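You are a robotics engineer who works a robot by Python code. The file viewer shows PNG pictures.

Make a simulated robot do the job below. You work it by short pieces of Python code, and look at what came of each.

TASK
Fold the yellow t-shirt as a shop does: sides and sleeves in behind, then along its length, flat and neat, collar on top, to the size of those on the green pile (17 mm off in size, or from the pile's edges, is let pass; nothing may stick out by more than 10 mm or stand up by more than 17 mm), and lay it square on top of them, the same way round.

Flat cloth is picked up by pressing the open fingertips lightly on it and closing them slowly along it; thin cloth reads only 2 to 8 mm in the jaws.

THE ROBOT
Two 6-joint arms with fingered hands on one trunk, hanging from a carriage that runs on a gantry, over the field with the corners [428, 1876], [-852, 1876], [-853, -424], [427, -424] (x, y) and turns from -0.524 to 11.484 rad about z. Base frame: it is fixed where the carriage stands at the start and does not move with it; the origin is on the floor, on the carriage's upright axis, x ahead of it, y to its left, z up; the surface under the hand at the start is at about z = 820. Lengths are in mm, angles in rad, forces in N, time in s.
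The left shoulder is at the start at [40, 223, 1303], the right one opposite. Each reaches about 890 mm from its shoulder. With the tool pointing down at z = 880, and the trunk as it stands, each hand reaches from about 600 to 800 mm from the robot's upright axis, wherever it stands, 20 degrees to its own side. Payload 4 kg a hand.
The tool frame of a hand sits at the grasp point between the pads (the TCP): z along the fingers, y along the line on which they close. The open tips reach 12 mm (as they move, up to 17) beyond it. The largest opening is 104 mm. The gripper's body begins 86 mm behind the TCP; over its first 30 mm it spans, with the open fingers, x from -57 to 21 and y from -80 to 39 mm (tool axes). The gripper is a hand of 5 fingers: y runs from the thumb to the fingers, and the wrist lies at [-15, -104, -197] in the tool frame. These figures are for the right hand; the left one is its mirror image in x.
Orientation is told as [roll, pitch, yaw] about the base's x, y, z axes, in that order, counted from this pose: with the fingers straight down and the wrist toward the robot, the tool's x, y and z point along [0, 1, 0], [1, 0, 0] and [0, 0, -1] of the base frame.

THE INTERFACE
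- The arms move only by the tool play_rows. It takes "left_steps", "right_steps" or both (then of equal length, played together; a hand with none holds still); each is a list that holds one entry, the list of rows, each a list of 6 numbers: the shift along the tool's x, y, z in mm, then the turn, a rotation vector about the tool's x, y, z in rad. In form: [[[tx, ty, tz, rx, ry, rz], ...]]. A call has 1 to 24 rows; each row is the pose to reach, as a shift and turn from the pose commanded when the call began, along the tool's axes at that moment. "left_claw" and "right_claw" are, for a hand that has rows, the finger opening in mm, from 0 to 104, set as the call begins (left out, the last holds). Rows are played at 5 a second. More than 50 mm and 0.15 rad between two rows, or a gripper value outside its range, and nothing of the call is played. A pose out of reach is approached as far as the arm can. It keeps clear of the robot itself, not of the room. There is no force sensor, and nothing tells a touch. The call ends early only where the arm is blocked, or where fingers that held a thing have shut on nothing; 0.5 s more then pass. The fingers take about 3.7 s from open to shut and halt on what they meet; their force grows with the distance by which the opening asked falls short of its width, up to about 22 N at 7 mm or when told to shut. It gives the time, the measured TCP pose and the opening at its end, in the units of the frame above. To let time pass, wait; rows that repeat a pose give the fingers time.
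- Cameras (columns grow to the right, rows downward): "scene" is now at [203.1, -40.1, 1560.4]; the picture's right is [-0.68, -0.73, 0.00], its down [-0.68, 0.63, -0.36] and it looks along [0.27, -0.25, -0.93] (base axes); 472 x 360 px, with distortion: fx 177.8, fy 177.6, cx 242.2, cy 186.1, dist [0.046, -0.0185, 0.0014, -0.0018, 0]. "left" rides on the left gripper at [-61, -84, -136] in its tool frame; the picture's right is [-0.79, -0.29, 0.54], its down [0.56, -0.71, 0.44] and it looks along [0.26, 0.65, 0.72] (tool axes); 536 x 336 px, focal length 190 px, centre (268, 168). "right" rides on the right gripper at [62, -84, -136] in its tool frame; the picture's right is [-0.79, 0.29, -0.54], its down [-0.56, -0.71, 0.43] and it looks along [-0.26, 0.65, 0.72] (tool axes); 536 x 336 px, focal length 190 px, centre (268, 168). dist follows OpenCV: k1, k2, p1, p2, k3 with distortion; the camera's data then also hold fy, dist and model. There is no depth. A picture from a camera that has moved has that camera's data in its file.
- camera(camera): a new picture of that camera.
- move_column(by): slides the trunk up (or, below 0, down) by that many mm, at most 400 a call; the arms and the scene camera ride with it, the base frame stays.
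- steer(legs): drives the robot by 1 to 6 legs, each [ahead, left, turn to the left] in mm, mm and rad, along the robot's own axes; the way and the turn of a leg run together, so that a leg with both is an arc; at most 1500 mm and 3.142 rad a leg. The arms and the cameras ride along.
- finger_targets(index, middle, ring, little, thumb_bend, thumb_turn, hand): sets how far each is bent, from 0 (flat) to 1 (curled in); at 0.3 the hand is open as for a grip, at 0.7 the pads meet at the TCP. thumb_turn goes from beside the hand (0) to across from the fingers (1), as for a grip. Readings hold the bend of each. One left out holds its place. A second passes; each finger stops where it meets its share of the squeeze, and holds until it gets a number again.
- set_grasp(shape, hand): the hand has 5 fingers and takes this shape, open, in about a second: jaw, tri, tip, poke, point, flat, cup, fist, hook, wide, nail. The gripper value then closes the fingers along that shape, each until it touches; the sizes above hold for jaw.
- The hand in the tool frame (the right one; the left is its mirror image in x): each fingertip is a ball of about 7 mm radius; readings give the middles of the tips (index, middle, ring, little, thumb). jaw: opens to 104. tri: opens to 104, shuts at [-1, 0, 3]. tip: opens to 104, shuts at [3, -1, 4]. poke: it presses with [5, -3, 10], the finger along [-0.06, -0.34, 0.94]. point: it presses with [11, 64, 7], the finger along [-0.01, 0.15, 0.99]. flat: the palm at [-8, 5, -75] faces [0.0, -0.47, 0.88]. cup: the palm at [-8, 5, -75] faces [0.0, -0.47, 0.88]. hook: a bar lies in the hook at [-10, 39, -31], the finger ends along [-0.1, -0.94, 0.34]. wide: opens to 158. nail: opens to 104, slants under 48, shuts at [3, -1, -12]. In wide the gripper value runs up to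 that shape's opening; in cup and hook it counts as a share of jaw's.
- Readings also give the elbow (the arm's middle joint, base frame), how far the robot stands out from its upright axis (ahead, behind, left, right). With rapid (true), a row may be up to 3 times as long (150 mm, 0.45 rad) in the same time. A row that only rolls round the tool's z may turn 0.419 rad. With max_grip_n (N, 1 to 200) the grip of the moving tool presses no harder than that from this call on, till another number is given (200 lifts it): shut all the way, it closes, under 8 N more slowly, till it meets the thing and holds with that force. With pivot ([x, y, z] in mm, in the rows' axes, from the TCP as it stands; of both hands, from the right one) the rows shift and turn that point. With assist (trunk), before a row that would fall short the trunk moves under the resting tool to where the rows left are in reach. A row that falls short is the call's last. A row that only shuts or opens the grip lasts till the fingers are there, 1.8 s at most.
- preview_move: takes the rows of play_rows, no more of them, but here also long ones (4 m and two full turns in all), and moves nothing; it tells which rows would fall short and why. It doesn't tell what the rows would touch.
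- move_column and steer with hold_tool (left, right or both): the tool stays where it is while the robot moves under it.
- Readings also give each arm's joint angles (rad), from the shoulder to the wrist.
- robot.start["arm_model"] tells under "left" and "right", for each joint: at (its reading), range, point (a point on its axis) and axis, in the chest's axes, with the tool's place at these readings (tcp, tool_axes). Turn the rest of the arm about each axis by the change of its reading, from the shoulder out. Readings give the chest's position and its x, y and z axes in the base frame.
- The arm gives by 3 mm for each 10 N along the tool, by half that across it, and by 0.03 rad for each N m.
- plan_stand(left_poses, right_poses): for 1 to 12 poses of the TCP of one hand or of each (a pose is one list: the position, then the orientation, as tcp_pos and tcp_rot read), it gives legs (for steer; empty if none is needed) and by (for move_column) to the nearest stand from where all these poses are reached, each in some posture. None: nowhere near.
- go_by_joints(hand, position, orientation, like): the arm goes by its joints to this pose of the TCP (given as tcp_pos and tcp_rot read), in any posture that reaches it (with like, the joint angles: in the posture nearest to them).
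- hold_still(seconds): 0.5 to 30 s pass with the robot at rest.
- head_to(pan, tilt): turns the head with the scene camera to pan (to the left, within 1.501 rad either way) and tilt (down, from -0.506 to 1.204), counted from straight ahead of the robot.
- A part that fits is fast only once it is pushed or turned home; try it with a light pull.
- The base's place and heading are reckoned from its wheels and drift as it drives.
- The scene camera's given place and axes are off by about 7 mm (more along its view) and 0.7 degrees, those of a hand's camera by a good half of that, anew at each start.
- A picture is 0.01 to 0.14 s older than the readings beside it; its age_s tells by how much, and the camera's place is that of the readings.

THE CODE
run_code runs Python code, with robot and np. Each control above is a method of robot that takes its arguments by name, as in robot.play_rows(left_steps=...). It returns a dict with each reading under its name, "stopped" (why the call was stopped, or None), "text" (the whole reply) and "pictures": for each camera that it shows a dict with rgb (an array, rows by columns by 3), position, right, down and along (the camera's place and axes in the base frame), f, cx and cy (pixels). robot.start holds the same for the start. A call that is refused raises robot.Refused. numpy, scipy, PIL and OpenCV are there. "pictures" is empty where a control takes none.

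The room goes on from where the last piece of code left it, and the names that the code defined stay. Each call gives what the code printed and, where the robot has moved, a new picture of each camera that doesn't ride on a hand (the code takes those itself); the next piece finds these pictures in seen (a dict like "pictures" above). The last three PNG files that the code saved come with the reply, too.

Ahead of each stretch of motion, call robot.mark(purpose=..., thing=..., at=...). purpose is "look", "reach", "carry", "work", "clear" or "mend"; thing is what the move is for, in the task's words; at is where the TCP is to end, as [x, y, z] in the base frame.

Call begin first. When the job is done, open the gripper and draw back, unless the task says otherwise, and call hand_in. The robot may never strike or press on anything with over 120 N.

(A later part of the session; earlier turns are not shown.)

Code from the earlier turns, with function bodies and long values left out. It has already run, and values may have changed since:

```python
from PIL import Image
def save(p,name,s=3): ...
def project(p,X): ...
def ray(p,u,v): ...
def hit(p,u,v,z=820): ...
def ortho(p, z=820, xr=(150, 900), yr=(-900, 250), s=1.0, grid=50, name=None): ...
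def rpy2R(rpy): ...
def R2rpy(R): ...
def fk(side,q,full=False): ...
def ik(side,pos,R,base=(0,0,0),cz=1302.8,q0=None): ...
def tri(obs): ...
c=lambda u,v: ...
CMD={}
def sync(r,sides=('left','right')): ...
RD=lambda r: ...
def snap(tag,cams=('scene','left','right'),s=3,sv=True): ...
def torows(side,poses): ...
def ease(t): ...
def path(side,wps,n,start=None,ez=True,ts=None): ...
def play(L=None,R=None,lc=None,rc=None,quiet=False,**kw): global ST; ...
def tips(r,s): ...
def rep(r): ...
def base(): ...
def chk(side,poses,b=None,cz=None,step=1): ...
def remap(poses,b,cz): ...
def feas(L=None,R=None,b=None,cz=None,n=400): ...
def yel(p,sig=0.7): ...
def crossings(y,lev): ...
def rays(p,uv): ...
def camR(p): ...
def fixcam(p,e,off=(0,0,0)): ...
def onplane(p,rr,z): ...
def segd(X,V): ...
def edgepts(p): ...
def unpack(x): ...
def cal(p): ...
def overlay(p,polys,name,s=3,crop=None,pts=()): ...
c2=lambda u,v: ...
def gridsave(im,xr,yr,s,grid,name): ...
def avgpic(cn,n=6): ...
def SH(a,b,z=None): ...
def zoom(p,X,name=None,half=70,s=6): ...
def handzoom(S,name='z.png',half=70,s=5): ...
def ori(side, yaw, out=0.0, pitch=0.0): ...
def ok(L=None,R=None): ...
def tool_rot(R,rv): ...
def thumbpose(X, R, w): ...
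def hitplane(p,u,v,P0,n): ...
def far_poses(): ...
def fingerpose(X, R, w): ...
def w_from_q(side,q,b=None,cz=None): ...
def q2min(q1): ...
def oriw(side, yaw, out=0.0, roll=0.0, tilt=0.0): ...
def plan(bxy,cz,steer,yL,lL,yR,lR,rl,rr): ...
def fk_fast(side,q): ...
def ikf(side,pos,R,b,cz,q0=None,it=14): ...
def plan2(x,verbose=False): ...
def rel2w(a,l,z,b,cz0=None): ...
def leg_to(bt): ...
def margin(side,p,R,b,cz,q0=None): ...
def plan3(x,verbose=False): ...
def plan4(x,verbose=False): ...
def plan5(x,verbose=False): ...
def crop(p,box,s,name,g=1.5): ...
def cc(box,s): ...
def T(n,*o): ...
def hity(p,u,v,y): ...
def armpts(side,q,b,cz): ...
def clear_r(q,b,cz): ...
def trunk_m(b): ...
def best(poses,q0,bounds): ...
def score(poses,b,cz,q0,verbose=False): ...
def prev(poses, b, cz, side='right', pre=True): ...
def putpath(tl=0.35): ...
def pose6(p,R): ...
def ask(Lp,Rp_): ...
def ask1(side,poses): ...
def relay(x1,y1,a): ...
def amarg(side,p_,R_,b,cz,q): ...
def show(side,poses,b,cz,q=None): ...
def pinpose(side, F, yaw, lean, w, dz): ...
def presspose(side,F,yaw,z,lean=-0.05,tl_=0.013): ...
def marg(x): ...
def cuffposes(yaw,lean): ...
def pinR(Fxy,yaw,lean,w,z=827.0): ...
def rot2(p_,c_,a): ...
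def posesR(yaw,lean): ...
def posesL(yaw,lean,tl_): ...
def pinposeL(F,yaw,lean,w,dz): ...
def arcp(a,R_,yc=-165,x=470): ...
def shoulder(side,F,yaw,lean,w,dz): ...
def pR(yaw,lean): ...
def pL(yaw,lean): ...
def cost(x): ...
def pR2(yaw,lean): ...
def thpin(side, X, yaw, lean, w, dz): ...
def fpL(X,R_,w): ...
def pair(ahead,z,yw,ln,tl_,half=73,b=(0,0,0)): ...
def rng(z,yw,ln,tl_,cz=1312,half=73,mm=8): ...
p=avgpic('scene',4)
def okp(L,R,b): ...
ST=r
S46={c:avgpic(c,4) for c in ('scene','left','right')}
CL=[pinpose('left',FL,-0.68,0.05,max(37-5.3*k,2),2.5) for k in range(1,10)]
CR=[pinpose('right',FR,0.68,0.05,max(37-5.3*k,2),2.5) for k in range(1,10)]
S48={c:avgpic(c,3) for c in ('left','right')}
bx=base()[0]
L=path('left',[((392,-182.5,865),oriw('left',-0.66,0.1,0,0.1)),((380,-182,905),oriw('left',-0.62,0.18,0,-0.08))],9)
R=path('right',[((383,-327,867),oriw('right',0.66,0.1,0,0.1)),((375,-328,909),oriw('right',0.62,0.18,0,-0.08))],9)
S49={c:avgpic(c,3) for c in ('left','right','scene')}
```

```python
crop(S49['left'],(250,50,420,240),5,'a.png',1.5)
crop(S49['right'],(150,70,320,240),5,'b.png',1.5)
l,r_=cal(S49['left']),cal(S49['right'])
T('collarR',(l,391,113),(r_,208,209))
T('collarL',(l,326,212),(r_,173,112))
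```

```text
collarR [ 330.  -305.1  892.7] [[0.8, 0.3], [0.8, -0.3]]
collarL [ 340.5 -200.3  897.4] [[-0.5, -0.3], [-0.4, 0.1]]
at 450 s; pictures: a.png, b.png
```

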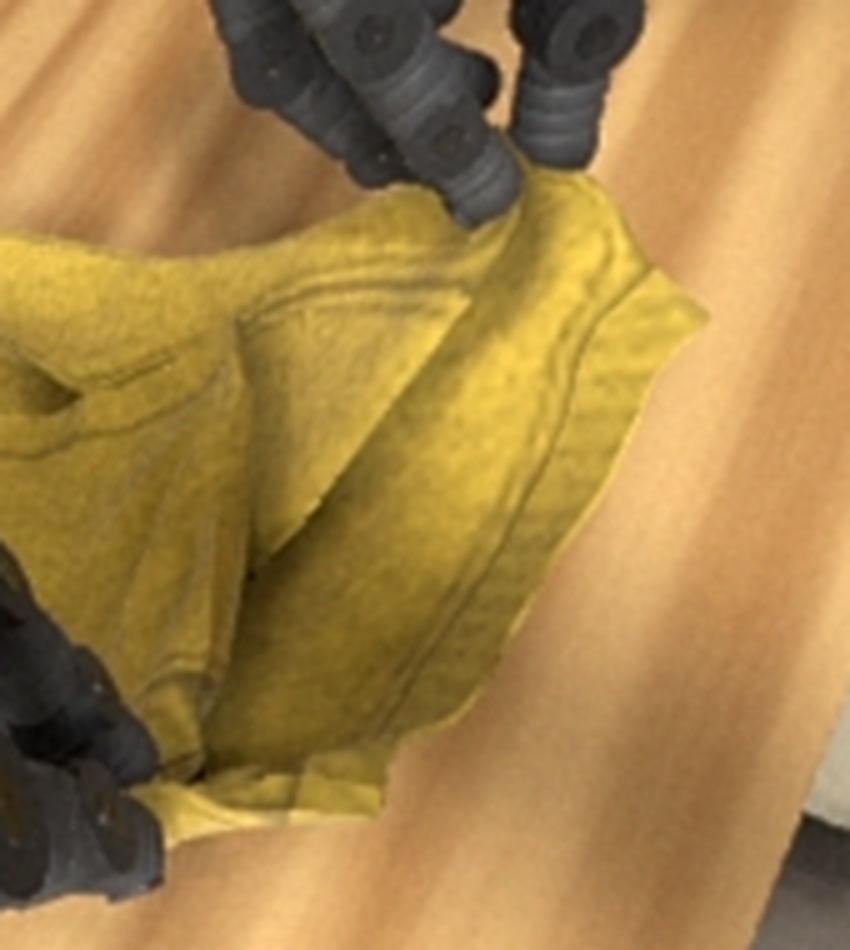

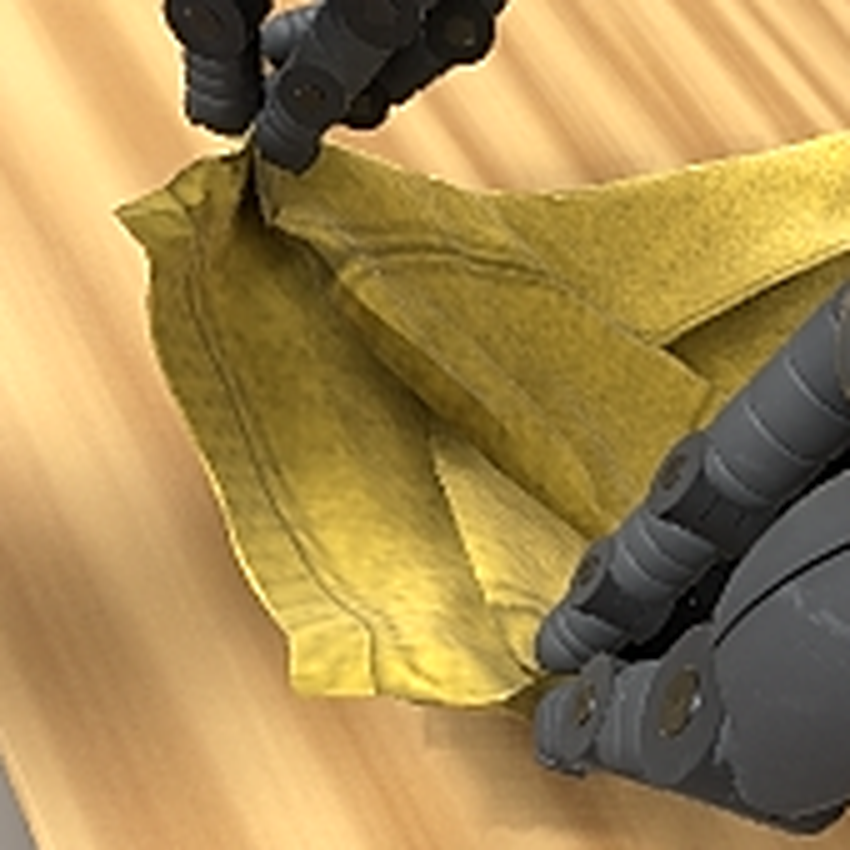

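```python
L=path('left',[((362,-178.5,955),oriw('left',-0.58,0.26,0,-0.26)),((341,-177,1004),oriw('left',-0.55,0.33,0,-0.42))],12)
R=path('right',[((360,-331.5,959),oriw('right',0.58,0.26,0,-0.26)),((341,-333,1008),oriw('right',0.55,0.33,0,-0.42))],12)
ok(L,R); play(L,R)
S50={c:avgpic(c,3) for c in ('left','right','scene')}
Image.fromarray(np.vstack([S50['left']['rgb'],S50['right']['rgb']])).resize((1072,1344),Image.BICUBIC).save('h.png')
crop(S50['scene'],(80,100,240,230),6,'sc.png',1.2)
```

```text
t 452.5 stopped None chest [-256.9, -254.8, 1312.2]
  left [341.8, -177.5, 1004.0] [-0.33, 0.419, -0.553] err [ 0.8 -0.5  0. ] w 0.0 bend [0.68, 0.7, 0.72, 0.72, 0.7, 1.0]
     tips [[-6.2, 3.8, 4.9], [9.8, 2.8, 5.5], [26.3, 0.4, 0.4], [43.4, 0.5, -12.2], [0.4, -8.0, 4.9]]
  right [340.6, -332.4, 1008.1] [0.325, 0.421, 0.546] err [-0.4  0.6  0.1] w 0.0 bend [0.7, 0.7, 0.72, 0.72, 0.7, 1.0]
     tips [[6.1, 3.7, 3.7], [-10.2, 5.5, 5.0], [-25.7, -0.1, 0.3], [-42.9, 1.0, -13.6], [-1.3, -10.9, 4.5]]
at 453 s; pictures: scene, h.png, sc.png
```

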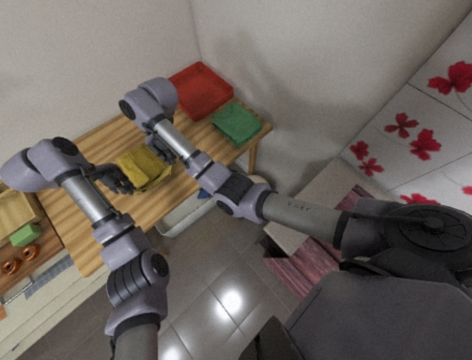

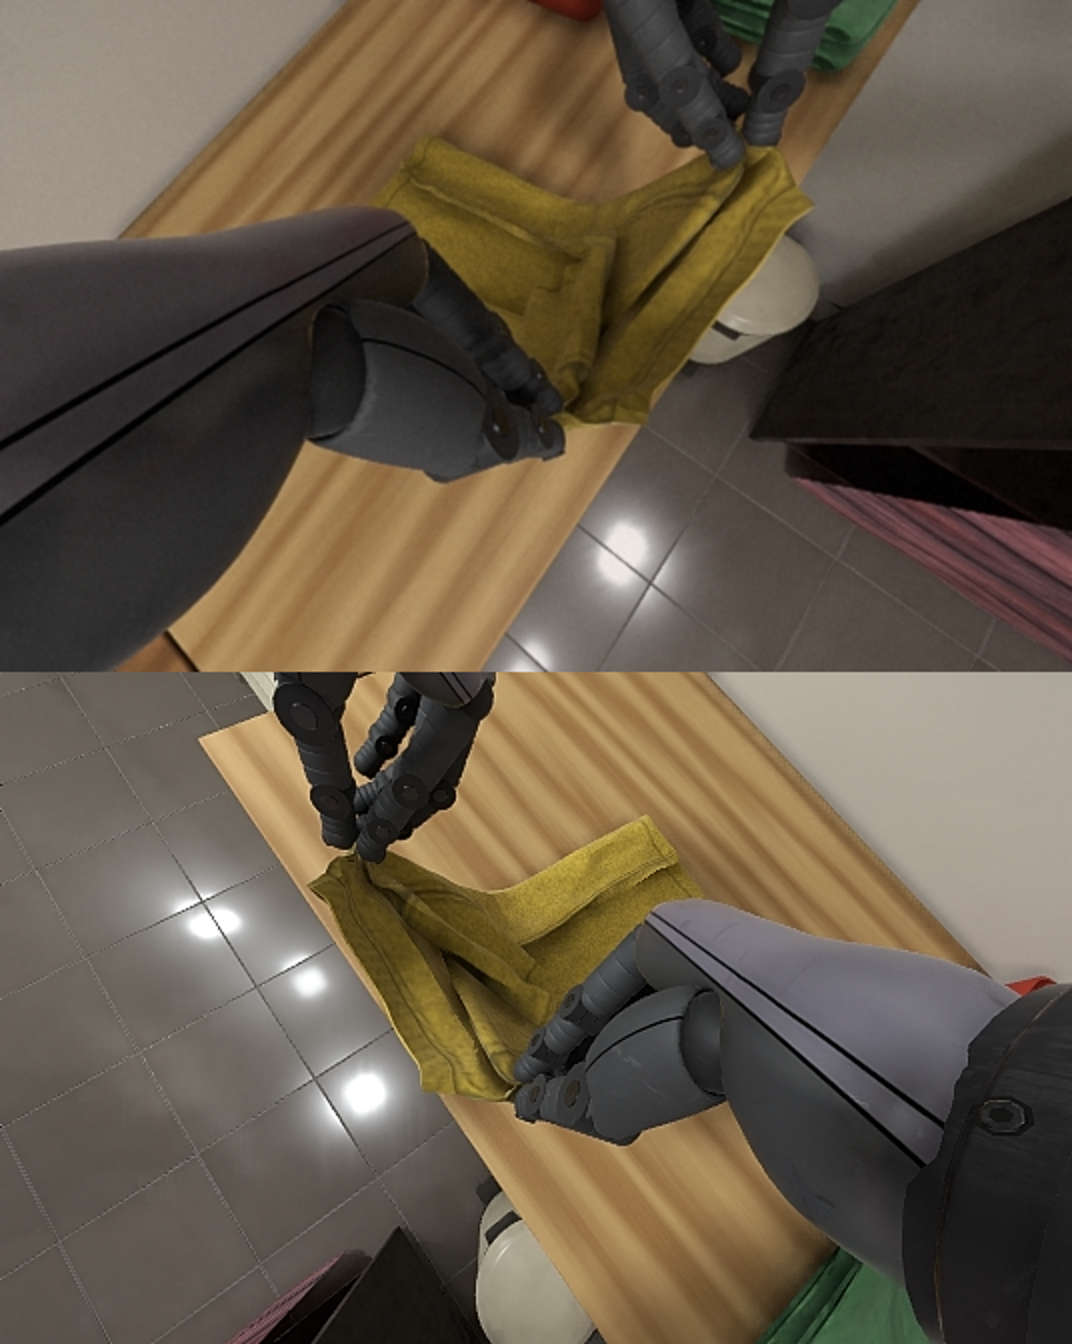

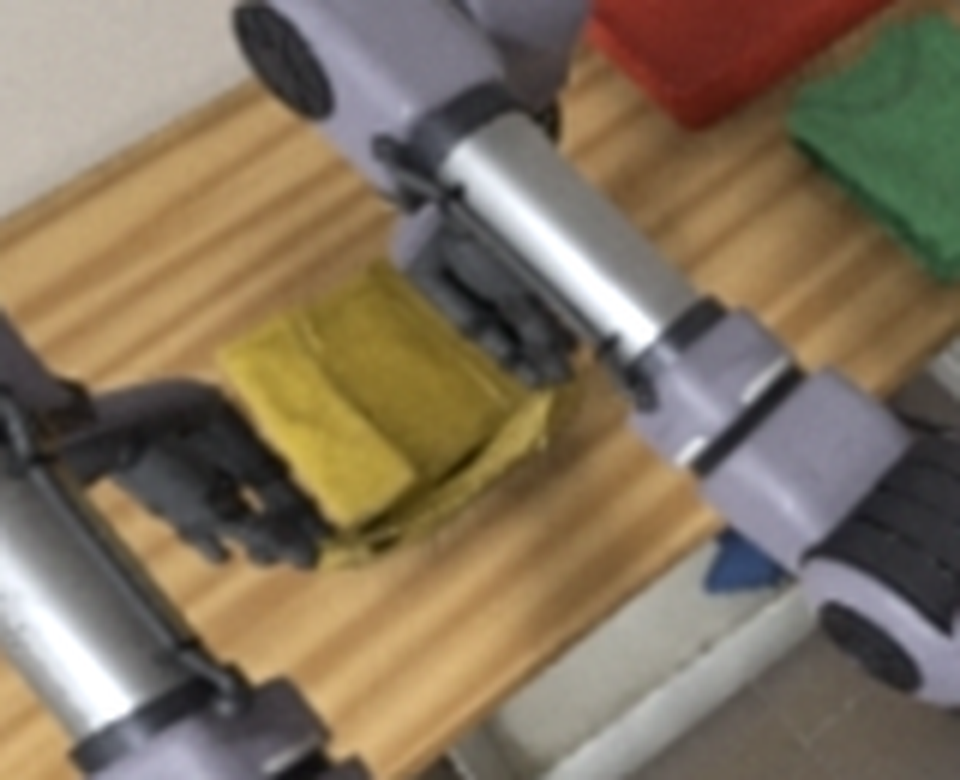

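```python
l,r_,s_=cal(S50['left']),cal(S50['right']),cal(S50['scene'])
a=[ortho(p,823,(380,700),(-400,-110),1.8,25,f'o{i}.png') for i,p in enumerate((l,r_,s_))]
T('collarR',(l,407,103),(r_,211,209))
T('collarL',(l,323,211),(r_,154,107))
```

```text
collarR [ 297.7 -308.1 1013.6] [[0.0, -0.0], [0.1, -0.0]]
collarL [ 305.8 -198.8 1010.9] [[-0.2, -0.1], [-0.2, 0.1]]
at 453 s; pictures: o0.png, o1.png, o2.png
```

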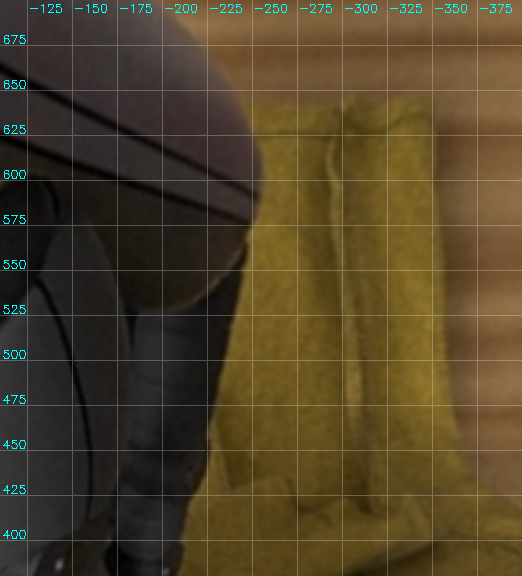

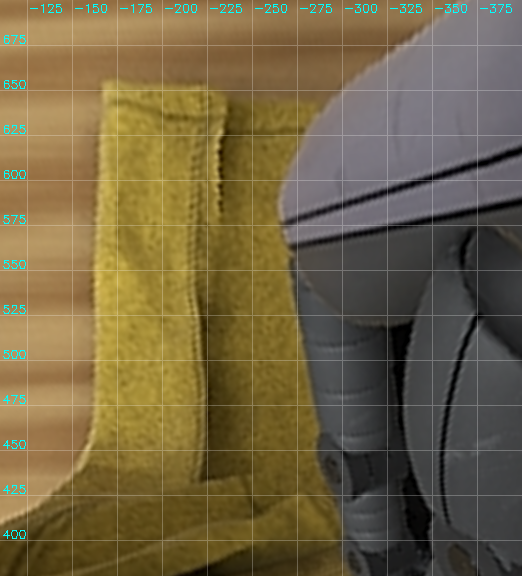

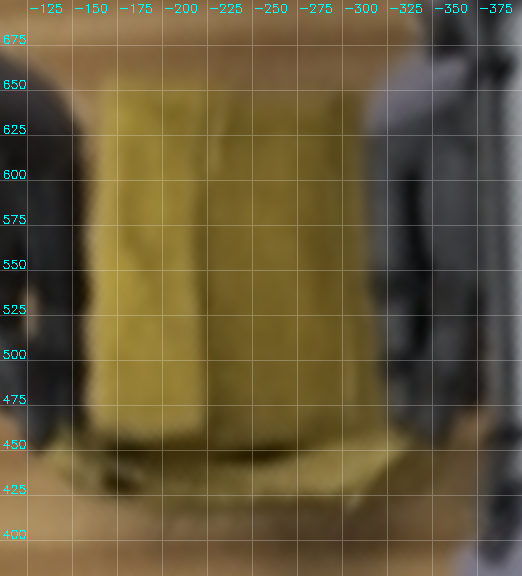

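```python
robot.mark(purpose='work',thing='yellow t-shirt: fold along its length',at=[530,-178,931])
r=robot.steer(legs=[leg_to((base()[0]+118,-254.5,0))]); ST=r; sync(r); rep(r); print(base())
S51={c:avgpic(c,3) for c in ('left','right','scene')}
Image.fromarray(np.vstack([S51['left']['rgb'],S51['right']['rgb']])).resize((1072,1344),Image.BICUBIC).save('h.png')
crop(S51['scene'],(90,110,250,240),6,'sc.png',1.2)
```

```text
t 454.5 stopped None chest [-138.9, -255.9, 1312.2]
  left [459.6, -176.6, 1004.0] [-0.33, 0.419, -0.552] err [0. 0. 0.] w 0.0 bend [0.68, 0.7, 0.72, 0.72, 0.7, 1.0]
     tips [[-6.2, 3.8, 4.9], [9.8, 2.8, 5.5], [26.3, 0.4, 0.4], [43.4, 0.5, -12.2], [0.4, -8.0, 4.9]]
  right [459.0, -332.3, 1008.0] [0.325, 0.422, 0.55] err [0. 0. 0.] w 0.0 bend [0.7, 0.7, 0.72, 0.72, 0.7, 1.0]
     tips [[6.1, 3.7, 3.7], [-10.2, 5.5, 5.0], [-25.7, -0.1, 0.3], [-42.9, 1.0, -13.6], [-1.3, -10.9, 4.5]]
(-137.0, -258.4, 0.001)
at 455 s; pictures: scene, h.png, sc.png
```

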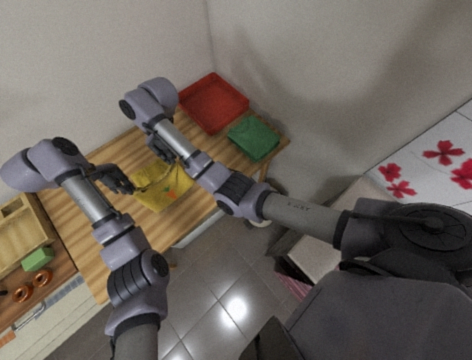

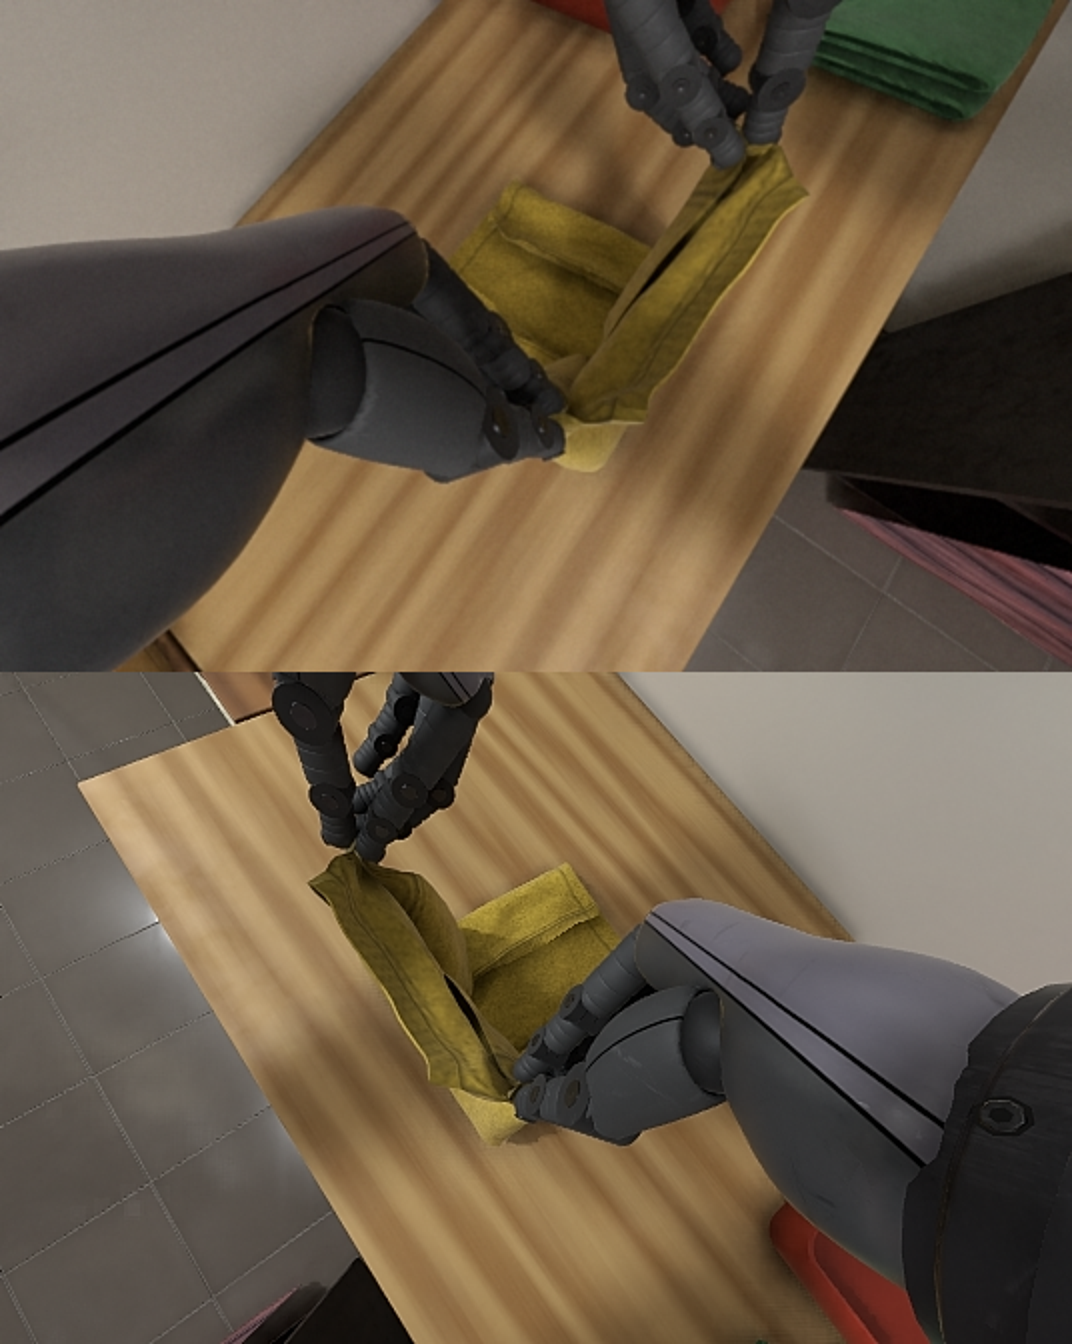

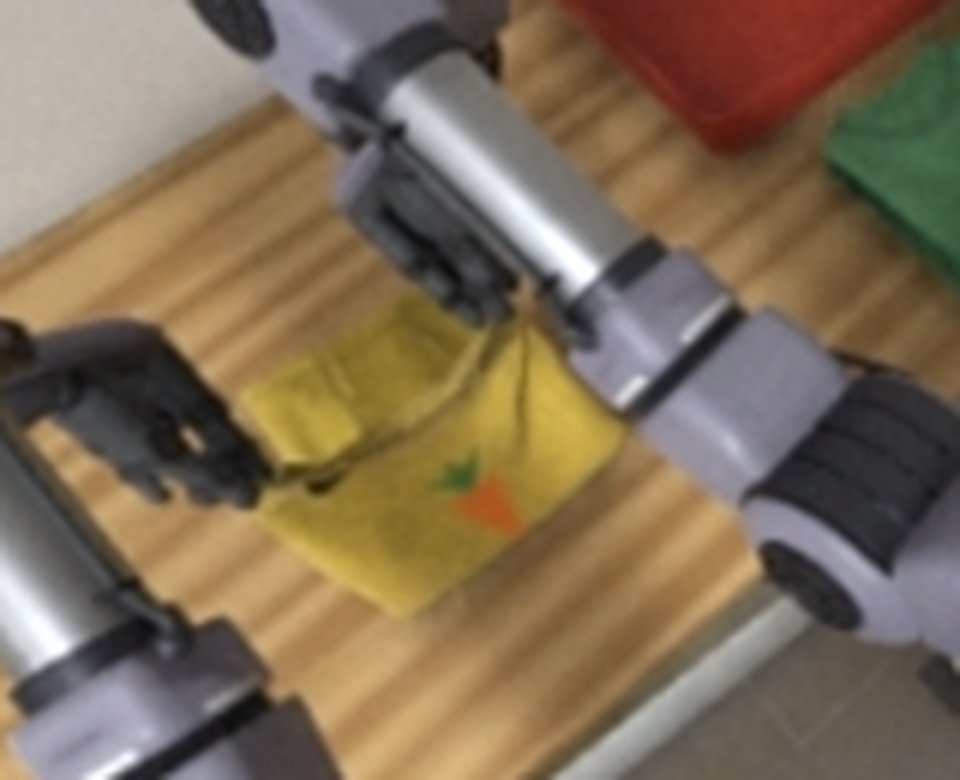

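```python
l,r_,s_=cal(S51['left']),cal(S51['right']),cal(S51['scene'])
a=[ortho(p,826,(380,700),(-400,-110),1.8,25,f'o{i}.png') for i,p in enumerate((l,r_,s_))]
```

```text
at 455 s; pictures: o0.png, o1.png, o2.png
```

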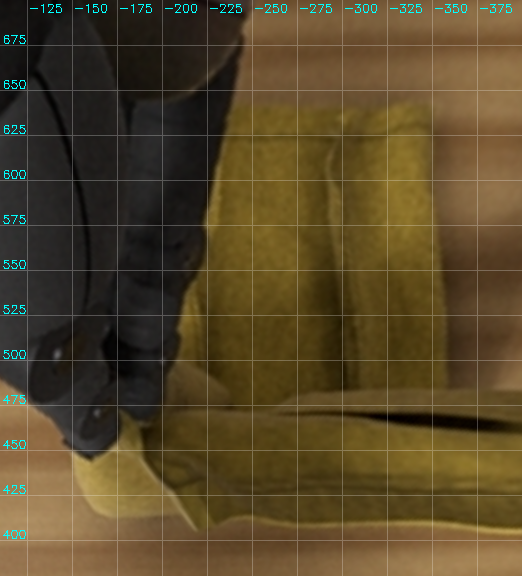

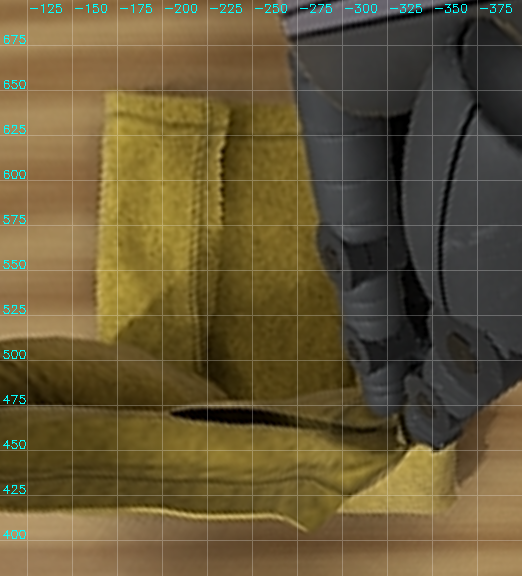

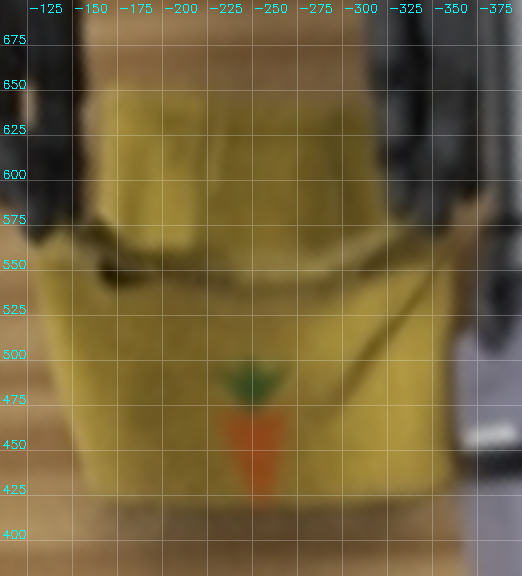

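```python
L=path('left',[((531,-179,932),oriw('left',-0.58,0.32,0,-0.35))],10)
R=path('right',[((533,-335,934),oriw('right',0.58,0.32,0,-0.35))],10)
print(feas(L,R))
```

```text
left hand would fall short: row 9, 10 (row 9: the arm is stretched; short by 5.0 mm and 0.0 rad; the last pose is in reach with the trunk moved by -50.0 mm; with assist the robot looks for a place from which the rows are in reach) | right hand would fall short: row 10 (row 10: the arm is stretched; short by 8.0 mm and 0.0 rad; the last pose is in reach with the trunk moved by -50.0 mm; with assist the robot looks for a place from which the rows are in reach)
at 455 s; pictures: scene
```

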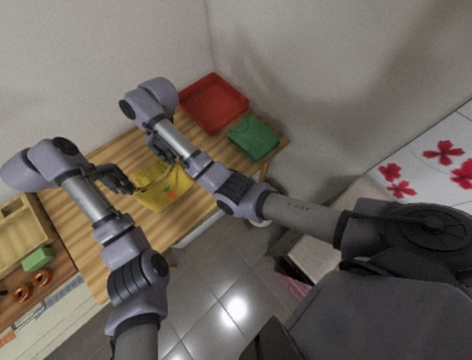

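```python
L=path('left',[((521,-179,942),oriw('left',-0.58,0.31,0,-0.33))],9)
R=path('right',[((522,-335,945),oriw('right',0.58,0.31,0,-0.33))],9)
ok(L,R)
b1=(base()[0]+88,-257,0)
print(feas([L[-1]],[R[-1]],b=b1))
robot.mark(purpose='work',thing='yellow t-shirt: fold along its length',at=[521,-179,942])
play(L,R)
S52={c:avgpic(c,3) for c in ('left','right','scene')}
l,r_,s_=cal(S52['left']),cal(S52['right']),cal(S52['scene'])
a=[ortho(p,828,(380,700),(-400,-110),1.8,25,f'o{i}.png') for i,p in enumerate((l,r_,s_))]
```

```text
every row is in reach
t 457.6 stopped None chest [-138.6, -255.8, 1312.2]
  left [520.6, -178.6, 941.6] [-0.311, 0.335, -0.574] err [-0.4  0.4 -0.4] w 0.0 bend [0.68, 0.7, 0.72, 0.72, 0.7, 1.0]
     tips [[-6.2, 3.8, 4.9], [9.8, 2.8, 5.5], [26.3, 0.4, 0.4], [43.4, 0.5, -12.2], [0.4, -8.0, 4.9]]
  right [522.5, -335.0, 944.9] [0.312, 0.33, 0.578] err [ 0.5  0.  -0.1] w 0.0 bend [0.7, 0.7, 0.72, 0.72, 0.7, 1.0]
     tips [[6.1, 3.7, 3.7], [-10.2, 5.5, 5.0], [-25.7, -0.1, 0.3], [-42.9, 1.0, -13.6], [-1.3, -10.9, 4.5]]
at 458 s; pictures: scene, o0.png, o1.png, o2.png
```

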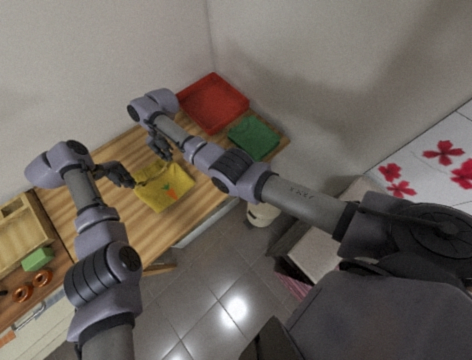

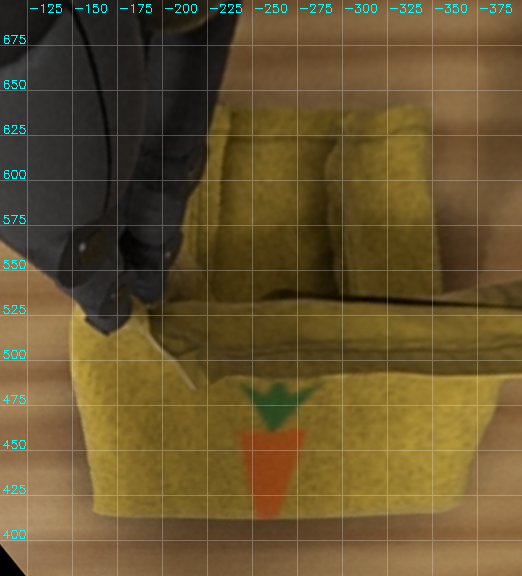

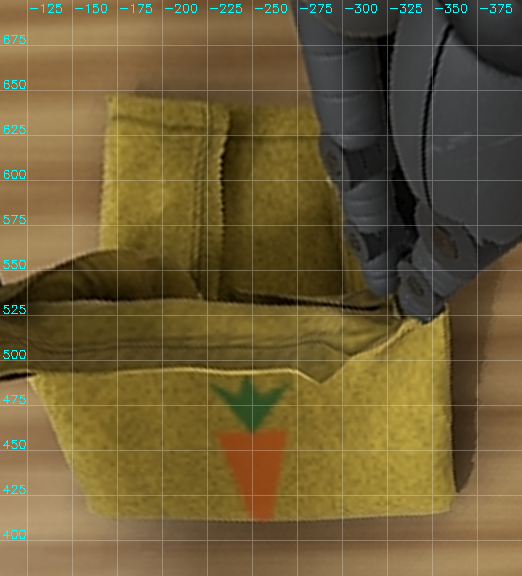

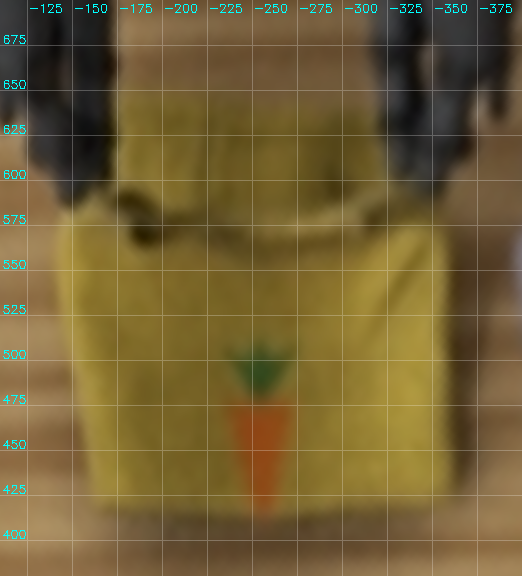

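```python
def unortho(p,u,v,z,xr,yr,s):
    X=np.array([xr[1]-v/s,yr[1]-u/s,z]); return project(p,X)
def TO(name,ps,uvs,z,xr,yr,s):
    T(name,*[(p,*unortho(p,u,v,z,xr,yr,s)) for p,(u,v) in zip(ps,uvs)])
A=(828,(380,700),(-400,-110),1.8)
TO('leaf top',(l,r_),((279,381),(247,376)),*A)
TO('carrot TL',(l,r_),((238,432),(215,432)),*A)
TO('carrot TR',(l,r_),((306,431),(287,431)),*A)
TO('carrot bot',(l,r_),((267,517),(261,519)),*A)
TO('collar L',(l,r_),((208,388),(-90,380)),*A)
print(l['position'],r_['position'])
Image.fromarray(np.vstack([S52['left']['rgb'],S52['right']['rgb']])).resize((1072,1344),Image.BICUBIC).save('h.png')
crop(S52['scene'],(90,110,250,240),6,'sc.png',1.2)
```

```text
leaf top [ 489.3 -255.9  855.4] [[-0.7, -0.4], [-0.7, 0.4]]
carrot TL [ 461.9 -237.2  848.3] [[0.2, 0.1], [0.2, -0.1]]
carrot TR [ 462.1 -273.5  844.7] [[0.2, 0.1], [0.2, -0.1]]
carrot bot [ 413.6 -256.7  833.4] [[0.5, 0.3], [0.5, -0.2]]
collar L [ 486.1 -199.   971.3] [[0.6, 0.4], [0.6, -0.2]]
[ 488.43646141 -176.20057222 1094.43028231] [ 482.48256755 -338.4928443  1115.05335718]
at 458 s; pictures: h.png, sc.png
```

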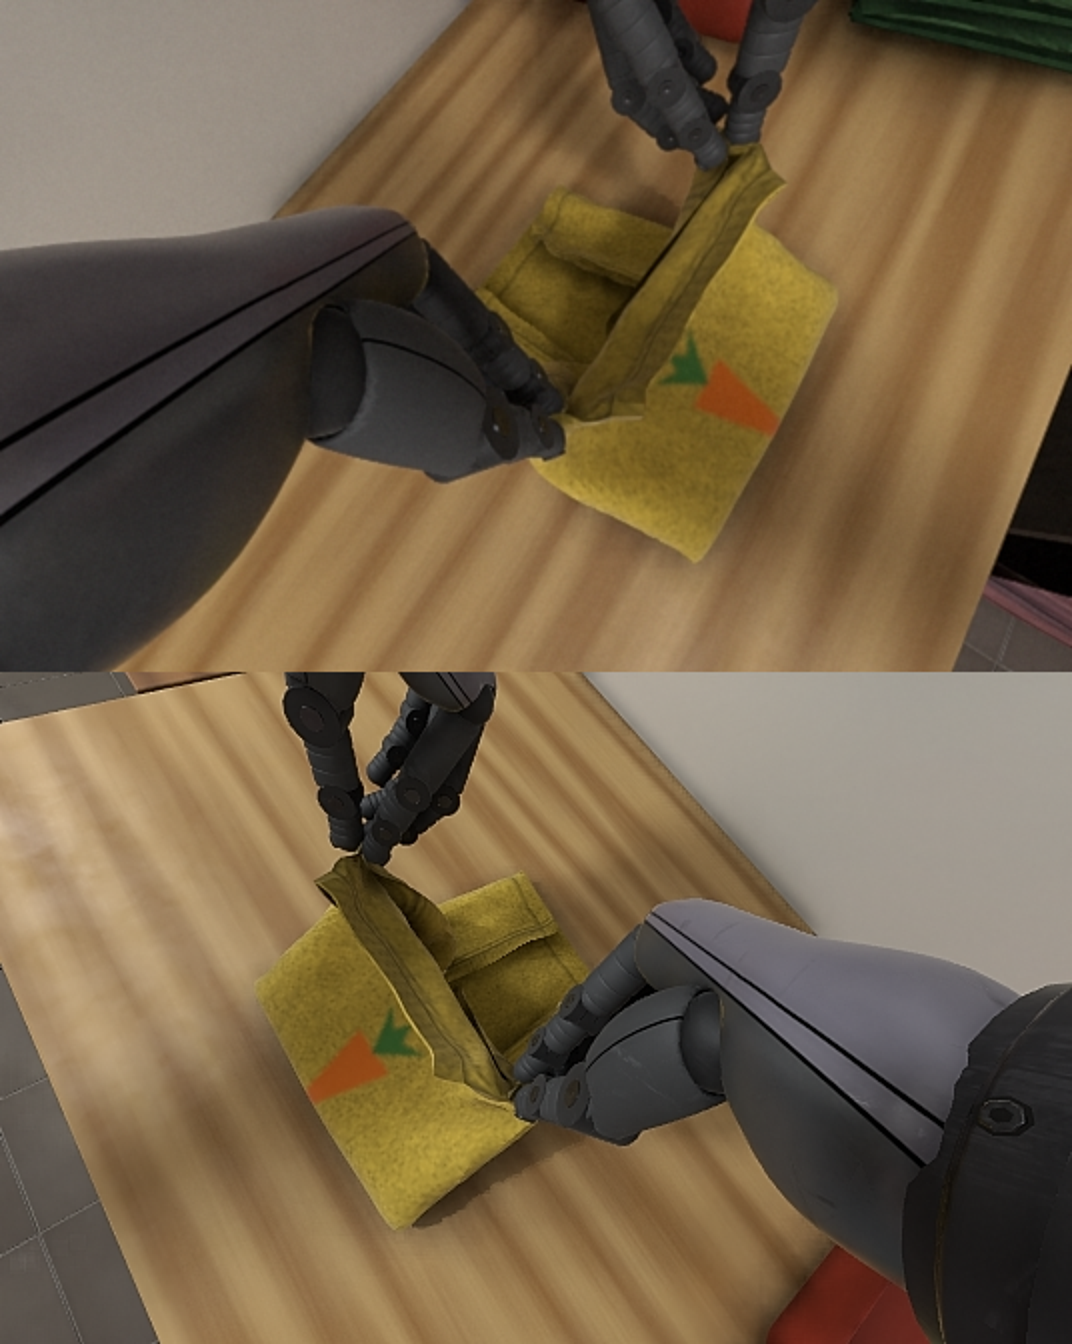

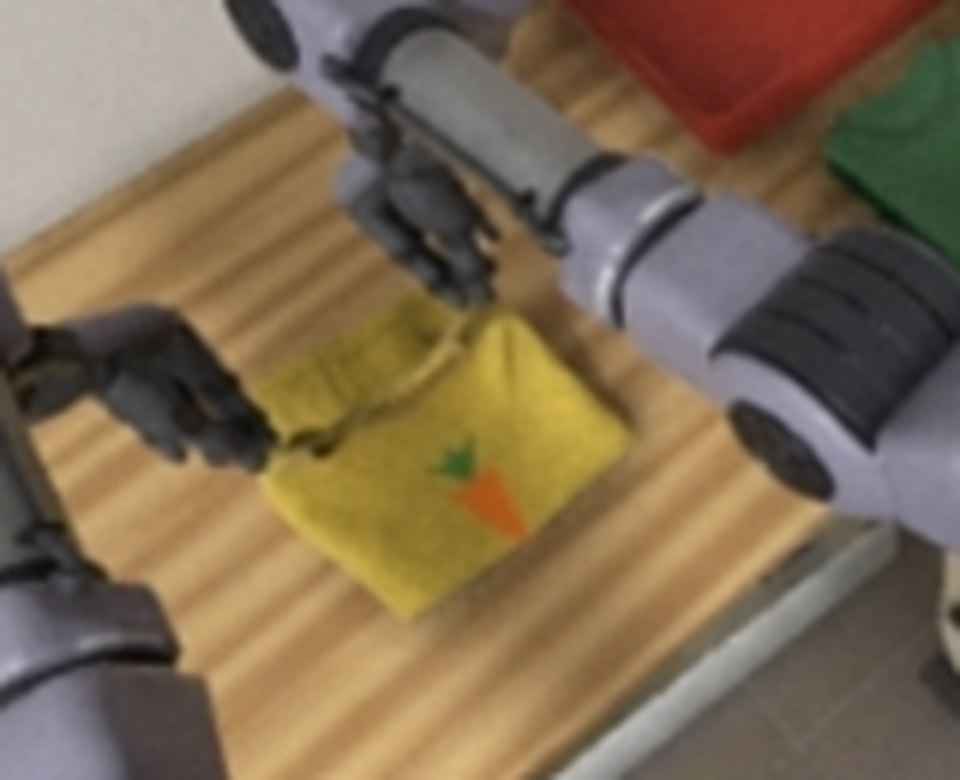

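```python
robot.mark(purpose='mend',thing='yellow t-shirt: move the cross fold 25 mm toward the hem',at=[514,-179,1019])
L=path('left',[((514,-179,1019),oriw('left',-0.55,0.32,0,-0.38))],9)
R=path('right',[((514,-335,1023),oriw('right',0.55,0.32,0,-0.38))],9)
ok(L,R); play(L,R)
S53={c:avgpic(c,3) for c in ('left','right','scene')}
l,r_,s_=cal(S53['left']),cal(S53['right']),cal(S53['scene'])
a=[ortho(p,828,(380,700),(-400,-110),1.8,25,f'o{i}.png') for i,p in enumerate((l,r_,s_))]
```

```text
t 461.0 stopped None chest [-138.6, -255.9, 1312.2]
  left [514.0, -179.1, 1019.2] [-0.319, 0.379, -0.548] err [ 0.  -0.1  0.2] w 0.0 bend [0.68, 0.7, 0.72, 0.72, 0.7, 1.0]
     tips [[-6.2, 3.8, 4.9], [9.8, 2.8, 5.5], [26.3, 0.4, 0.4], [43.4, 0.5, -12.2], [0.4, -8.0, 4.9]]
  right [513.8, -334.9, 1023.1] [0.321, 0.379, 0.553] err [-0.2  0.1  0.1] w 0.0 bend [0.7, 0.7, 0.72, 0.72, 0.7, 1.0]
     tips [[6.1, 3.7, 3.7], [-10.2, 5.5, 5.0], [-25.7, -0.1, 0.3], [-42.9, 1.0, -13.6], [-1.3, -10.9, 4.5]]
at 461 s; pictures: scene, o0.png, o1.png, o2.png
```

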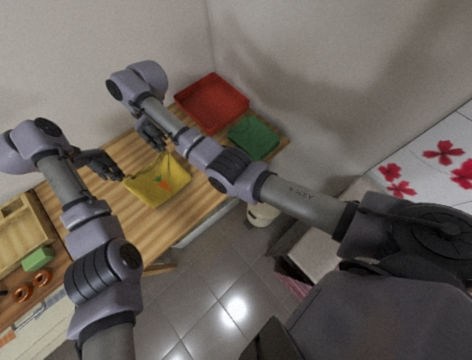

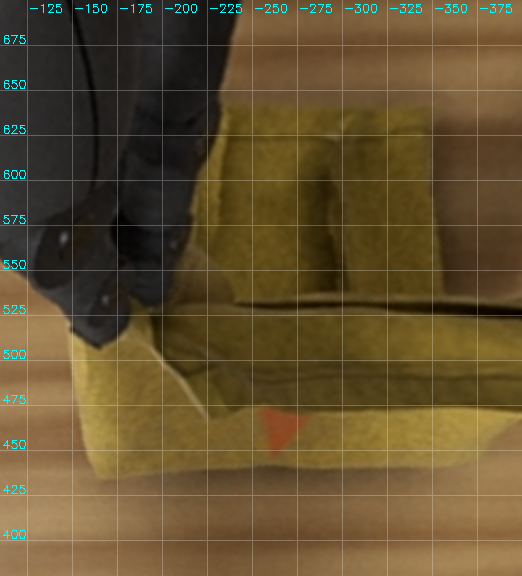

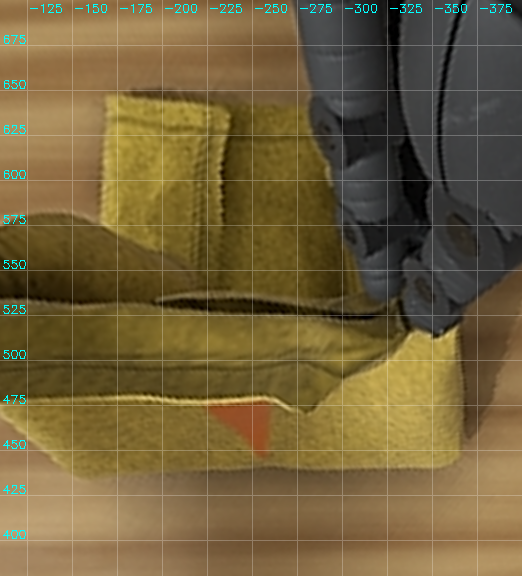

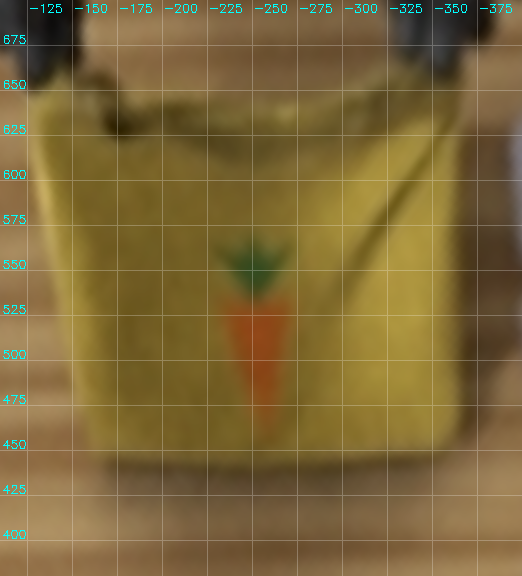

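```python
b1=(base()[0]+58,-257,0)
Lh=[CMD['left']];Rh=[CMD['right']]
print(feas(Lh,Rh,b=b1))
L=path('left',[((535,-179,1012),oriw('left',-0.55,0.32,0,-0.37)),((580,-179,948),oriw('left',-0.58,0.31,0,-0.33))],10)
R=path('right',[((534,-335,1012),oriw('right',0.55,0.32,0,-0.37)),((580,-335,950),oriw('right',0.58,0.31,0,-0.33))],10)
print(feas(L,R,b=b1))
```

```text
every row is in reach
every row is in reach
at 461 s; pictures: scene
```

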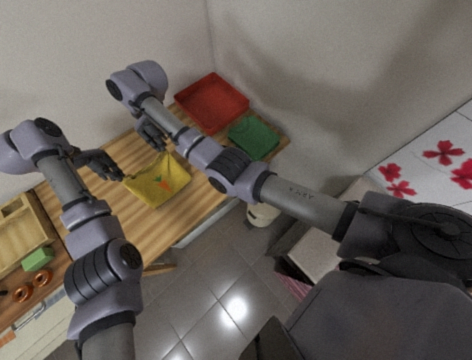

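```python
robot.mark(purpose='work',thing='yellow t-shirt: fold along its length',at=[580,-179,948])
r=robot.steer(legs=[[58,0,0]],hold_tool='both'); ST=r; rep(r); print(base()); print(r['text'][:300]); sync(r)
L=path('left',[((535,-179,1012),oriw('left',-0.55,0.32,0,-0.37)),((578,-179,950),oriw('left',-0.58,0.31,0,-0.33))],10)
R=path('right',[((534,-335,1012),oriw('right',0.55,0.32,0,-0.37)),((578,-335,952),oriw('right',0.58,0.31,0,-0.33))],10)
ok(L,R); play(L,R)
S54={c:avgpic(c,3) for c in ('left','right','scene')}
l,r_,s_=cal(S54['left']),cal(S54['right']),cal(S54['scene'])
a=[ortho(p,832,(380,700),(-400,-110),1.8,25,f'o{i}.png') for i,p in enumerate((l,r_,s_))]
```

```text
t 462.9 stopped None chest [-80.2, -255.6, 1312.3]
  left [514.5, -179.4, 1019.6] [-0.319, 0.377, -0.548] err [ 0.5 -0.4  0.6] w 0.0 bend [0.68, 0.7, 0.72, 0.72, 0.7, 1.0]
     tips [[-6.2, 3.8, 4.9], [9.8, 2.8, 5.5], [26.3, 0.4, 0.4], [43.4, 0.5, -12.2], [0.4, -8.0, 4.9]]
  right [514.0, -335.1, 1023.9] [0.319, 0.375, 0.551] err [ 0.  -0.1  0.9] w 0.0 bend [0.7, 0.7, 0.72, 0.72, 0.7, 1.0]
     tips [[6.1, 3.7, 3.7], [-10.2, 5.5, 5.0], [-25.7, -0.1, 0.3], [-42.9, 1.0, -13.6], [-1.3, -10.9, 4.5]]
(-80.5, -257.6, 0.003)
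t: 462.9
left_tcp_pos: [514.5, -179.4, 1019.6]
left_tcp_rot: [-0.319, 0.377, -0.548]
left_width: 0.0
left_shape: jaw
left_bend: [0.68, 0.7, 0.72, 0.72, 0.7, 1.0]
left_fingertips: [[-6.2, 3.8, 4.9], [9.8, 2.8, 5.5], [26.3, 0.4, 0.4], [43.4, 0.5, -12.2], [0.4, -8.0, 4.9]]
left_joint angles: [0.862, -0
t 466.2 stopped None chest [-80.9, -255.6, 1312.2]
  left [577.0, -178.8, 949.6] [-0.309, 0.33, -0.578] err [-1.   0.2 -0.4] w 0.0 bend [0.68, 0.7, 0.72, 0.72, 0.7, 1.0]
     tips [[-6.2, 3.8, 4.9], [9.8, 2.8, 5.5], [26.3, 0.4, 0.4], [43.4, 0.5, -12.2], [0.4, -8.0, 4.9]]
  right [578.0, -335.0, 951.7] [0.309, 0.332, 0.576] err [ 0.   0.  -0.3] w 0.0 bend [0.7, 0.7, 0.72, 0.72, 0.7, 1.0]
     tips [[6.1, 3.7, 3.7], [-10.2, 5.5, 5.0], [-25.7, -0.1, 0.3], [-42.9, 1.0, -13.6], [-1.3, -10.9, 4.5]]
at 466 s; pictures: scene, o0.png, o1.png, o2.png
```

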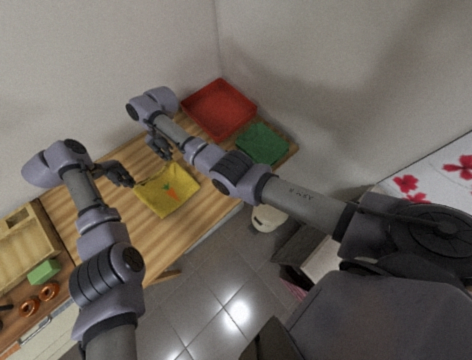

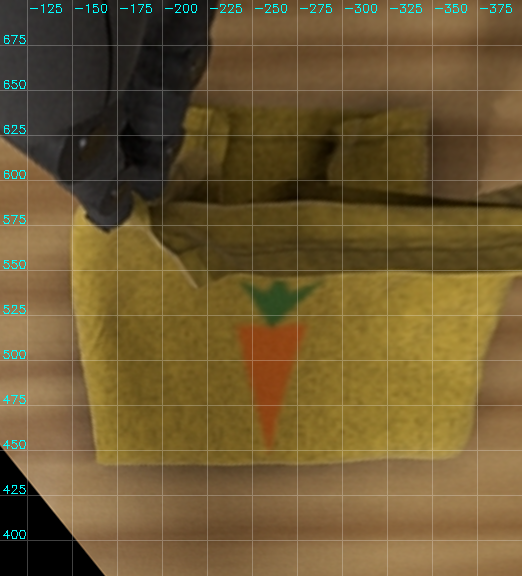

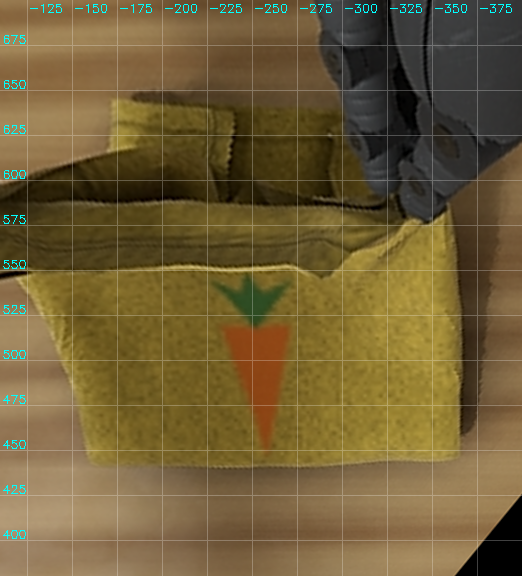

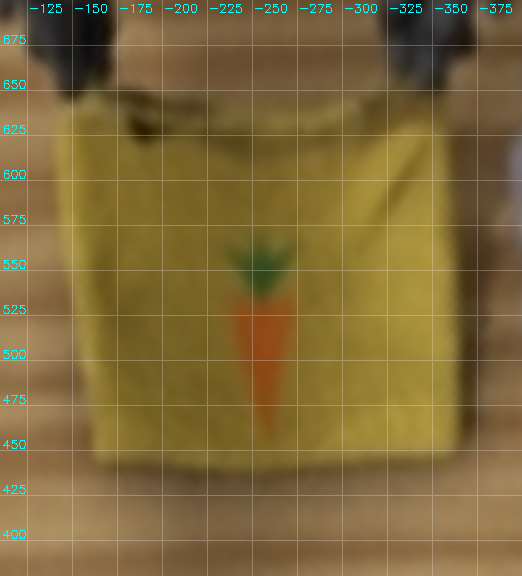

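```python
ps=avgpic('scene',8)
ortho(cal(ps),851,(270,580),(-870,-580),2.5,25,'g1.png')
ortho(cal(S46['scene']),851,(270,580),(-870,-580),2.5,25,'g2.png')
ortho(cal(p),851,(270,580),(-870,-580),2.5,25,'g3.png') if False else None
Image.fromarray(np.vstack([S54['left']['rgb'],S54['right']['rgb']])).resize((1072,1344),Image.BICUBIC).save('h.png')
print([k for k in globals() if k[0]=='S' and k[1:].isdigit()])
```

```text
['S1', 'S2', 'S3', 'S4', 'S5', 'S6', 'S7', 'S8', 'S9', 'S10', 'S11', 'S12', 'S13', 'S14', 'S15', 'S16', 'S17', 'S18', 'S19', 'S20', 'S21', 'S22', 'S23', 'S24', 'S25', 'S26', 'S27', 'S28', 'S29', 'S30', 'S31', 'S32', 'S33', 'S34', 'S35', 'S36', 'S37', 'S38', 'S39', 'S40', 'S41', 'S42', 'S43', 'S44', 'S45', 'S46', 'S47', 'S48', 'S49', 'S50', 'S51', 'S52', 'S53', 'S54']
at 466 s; pictures: g1.png, g2.png, h.png
```

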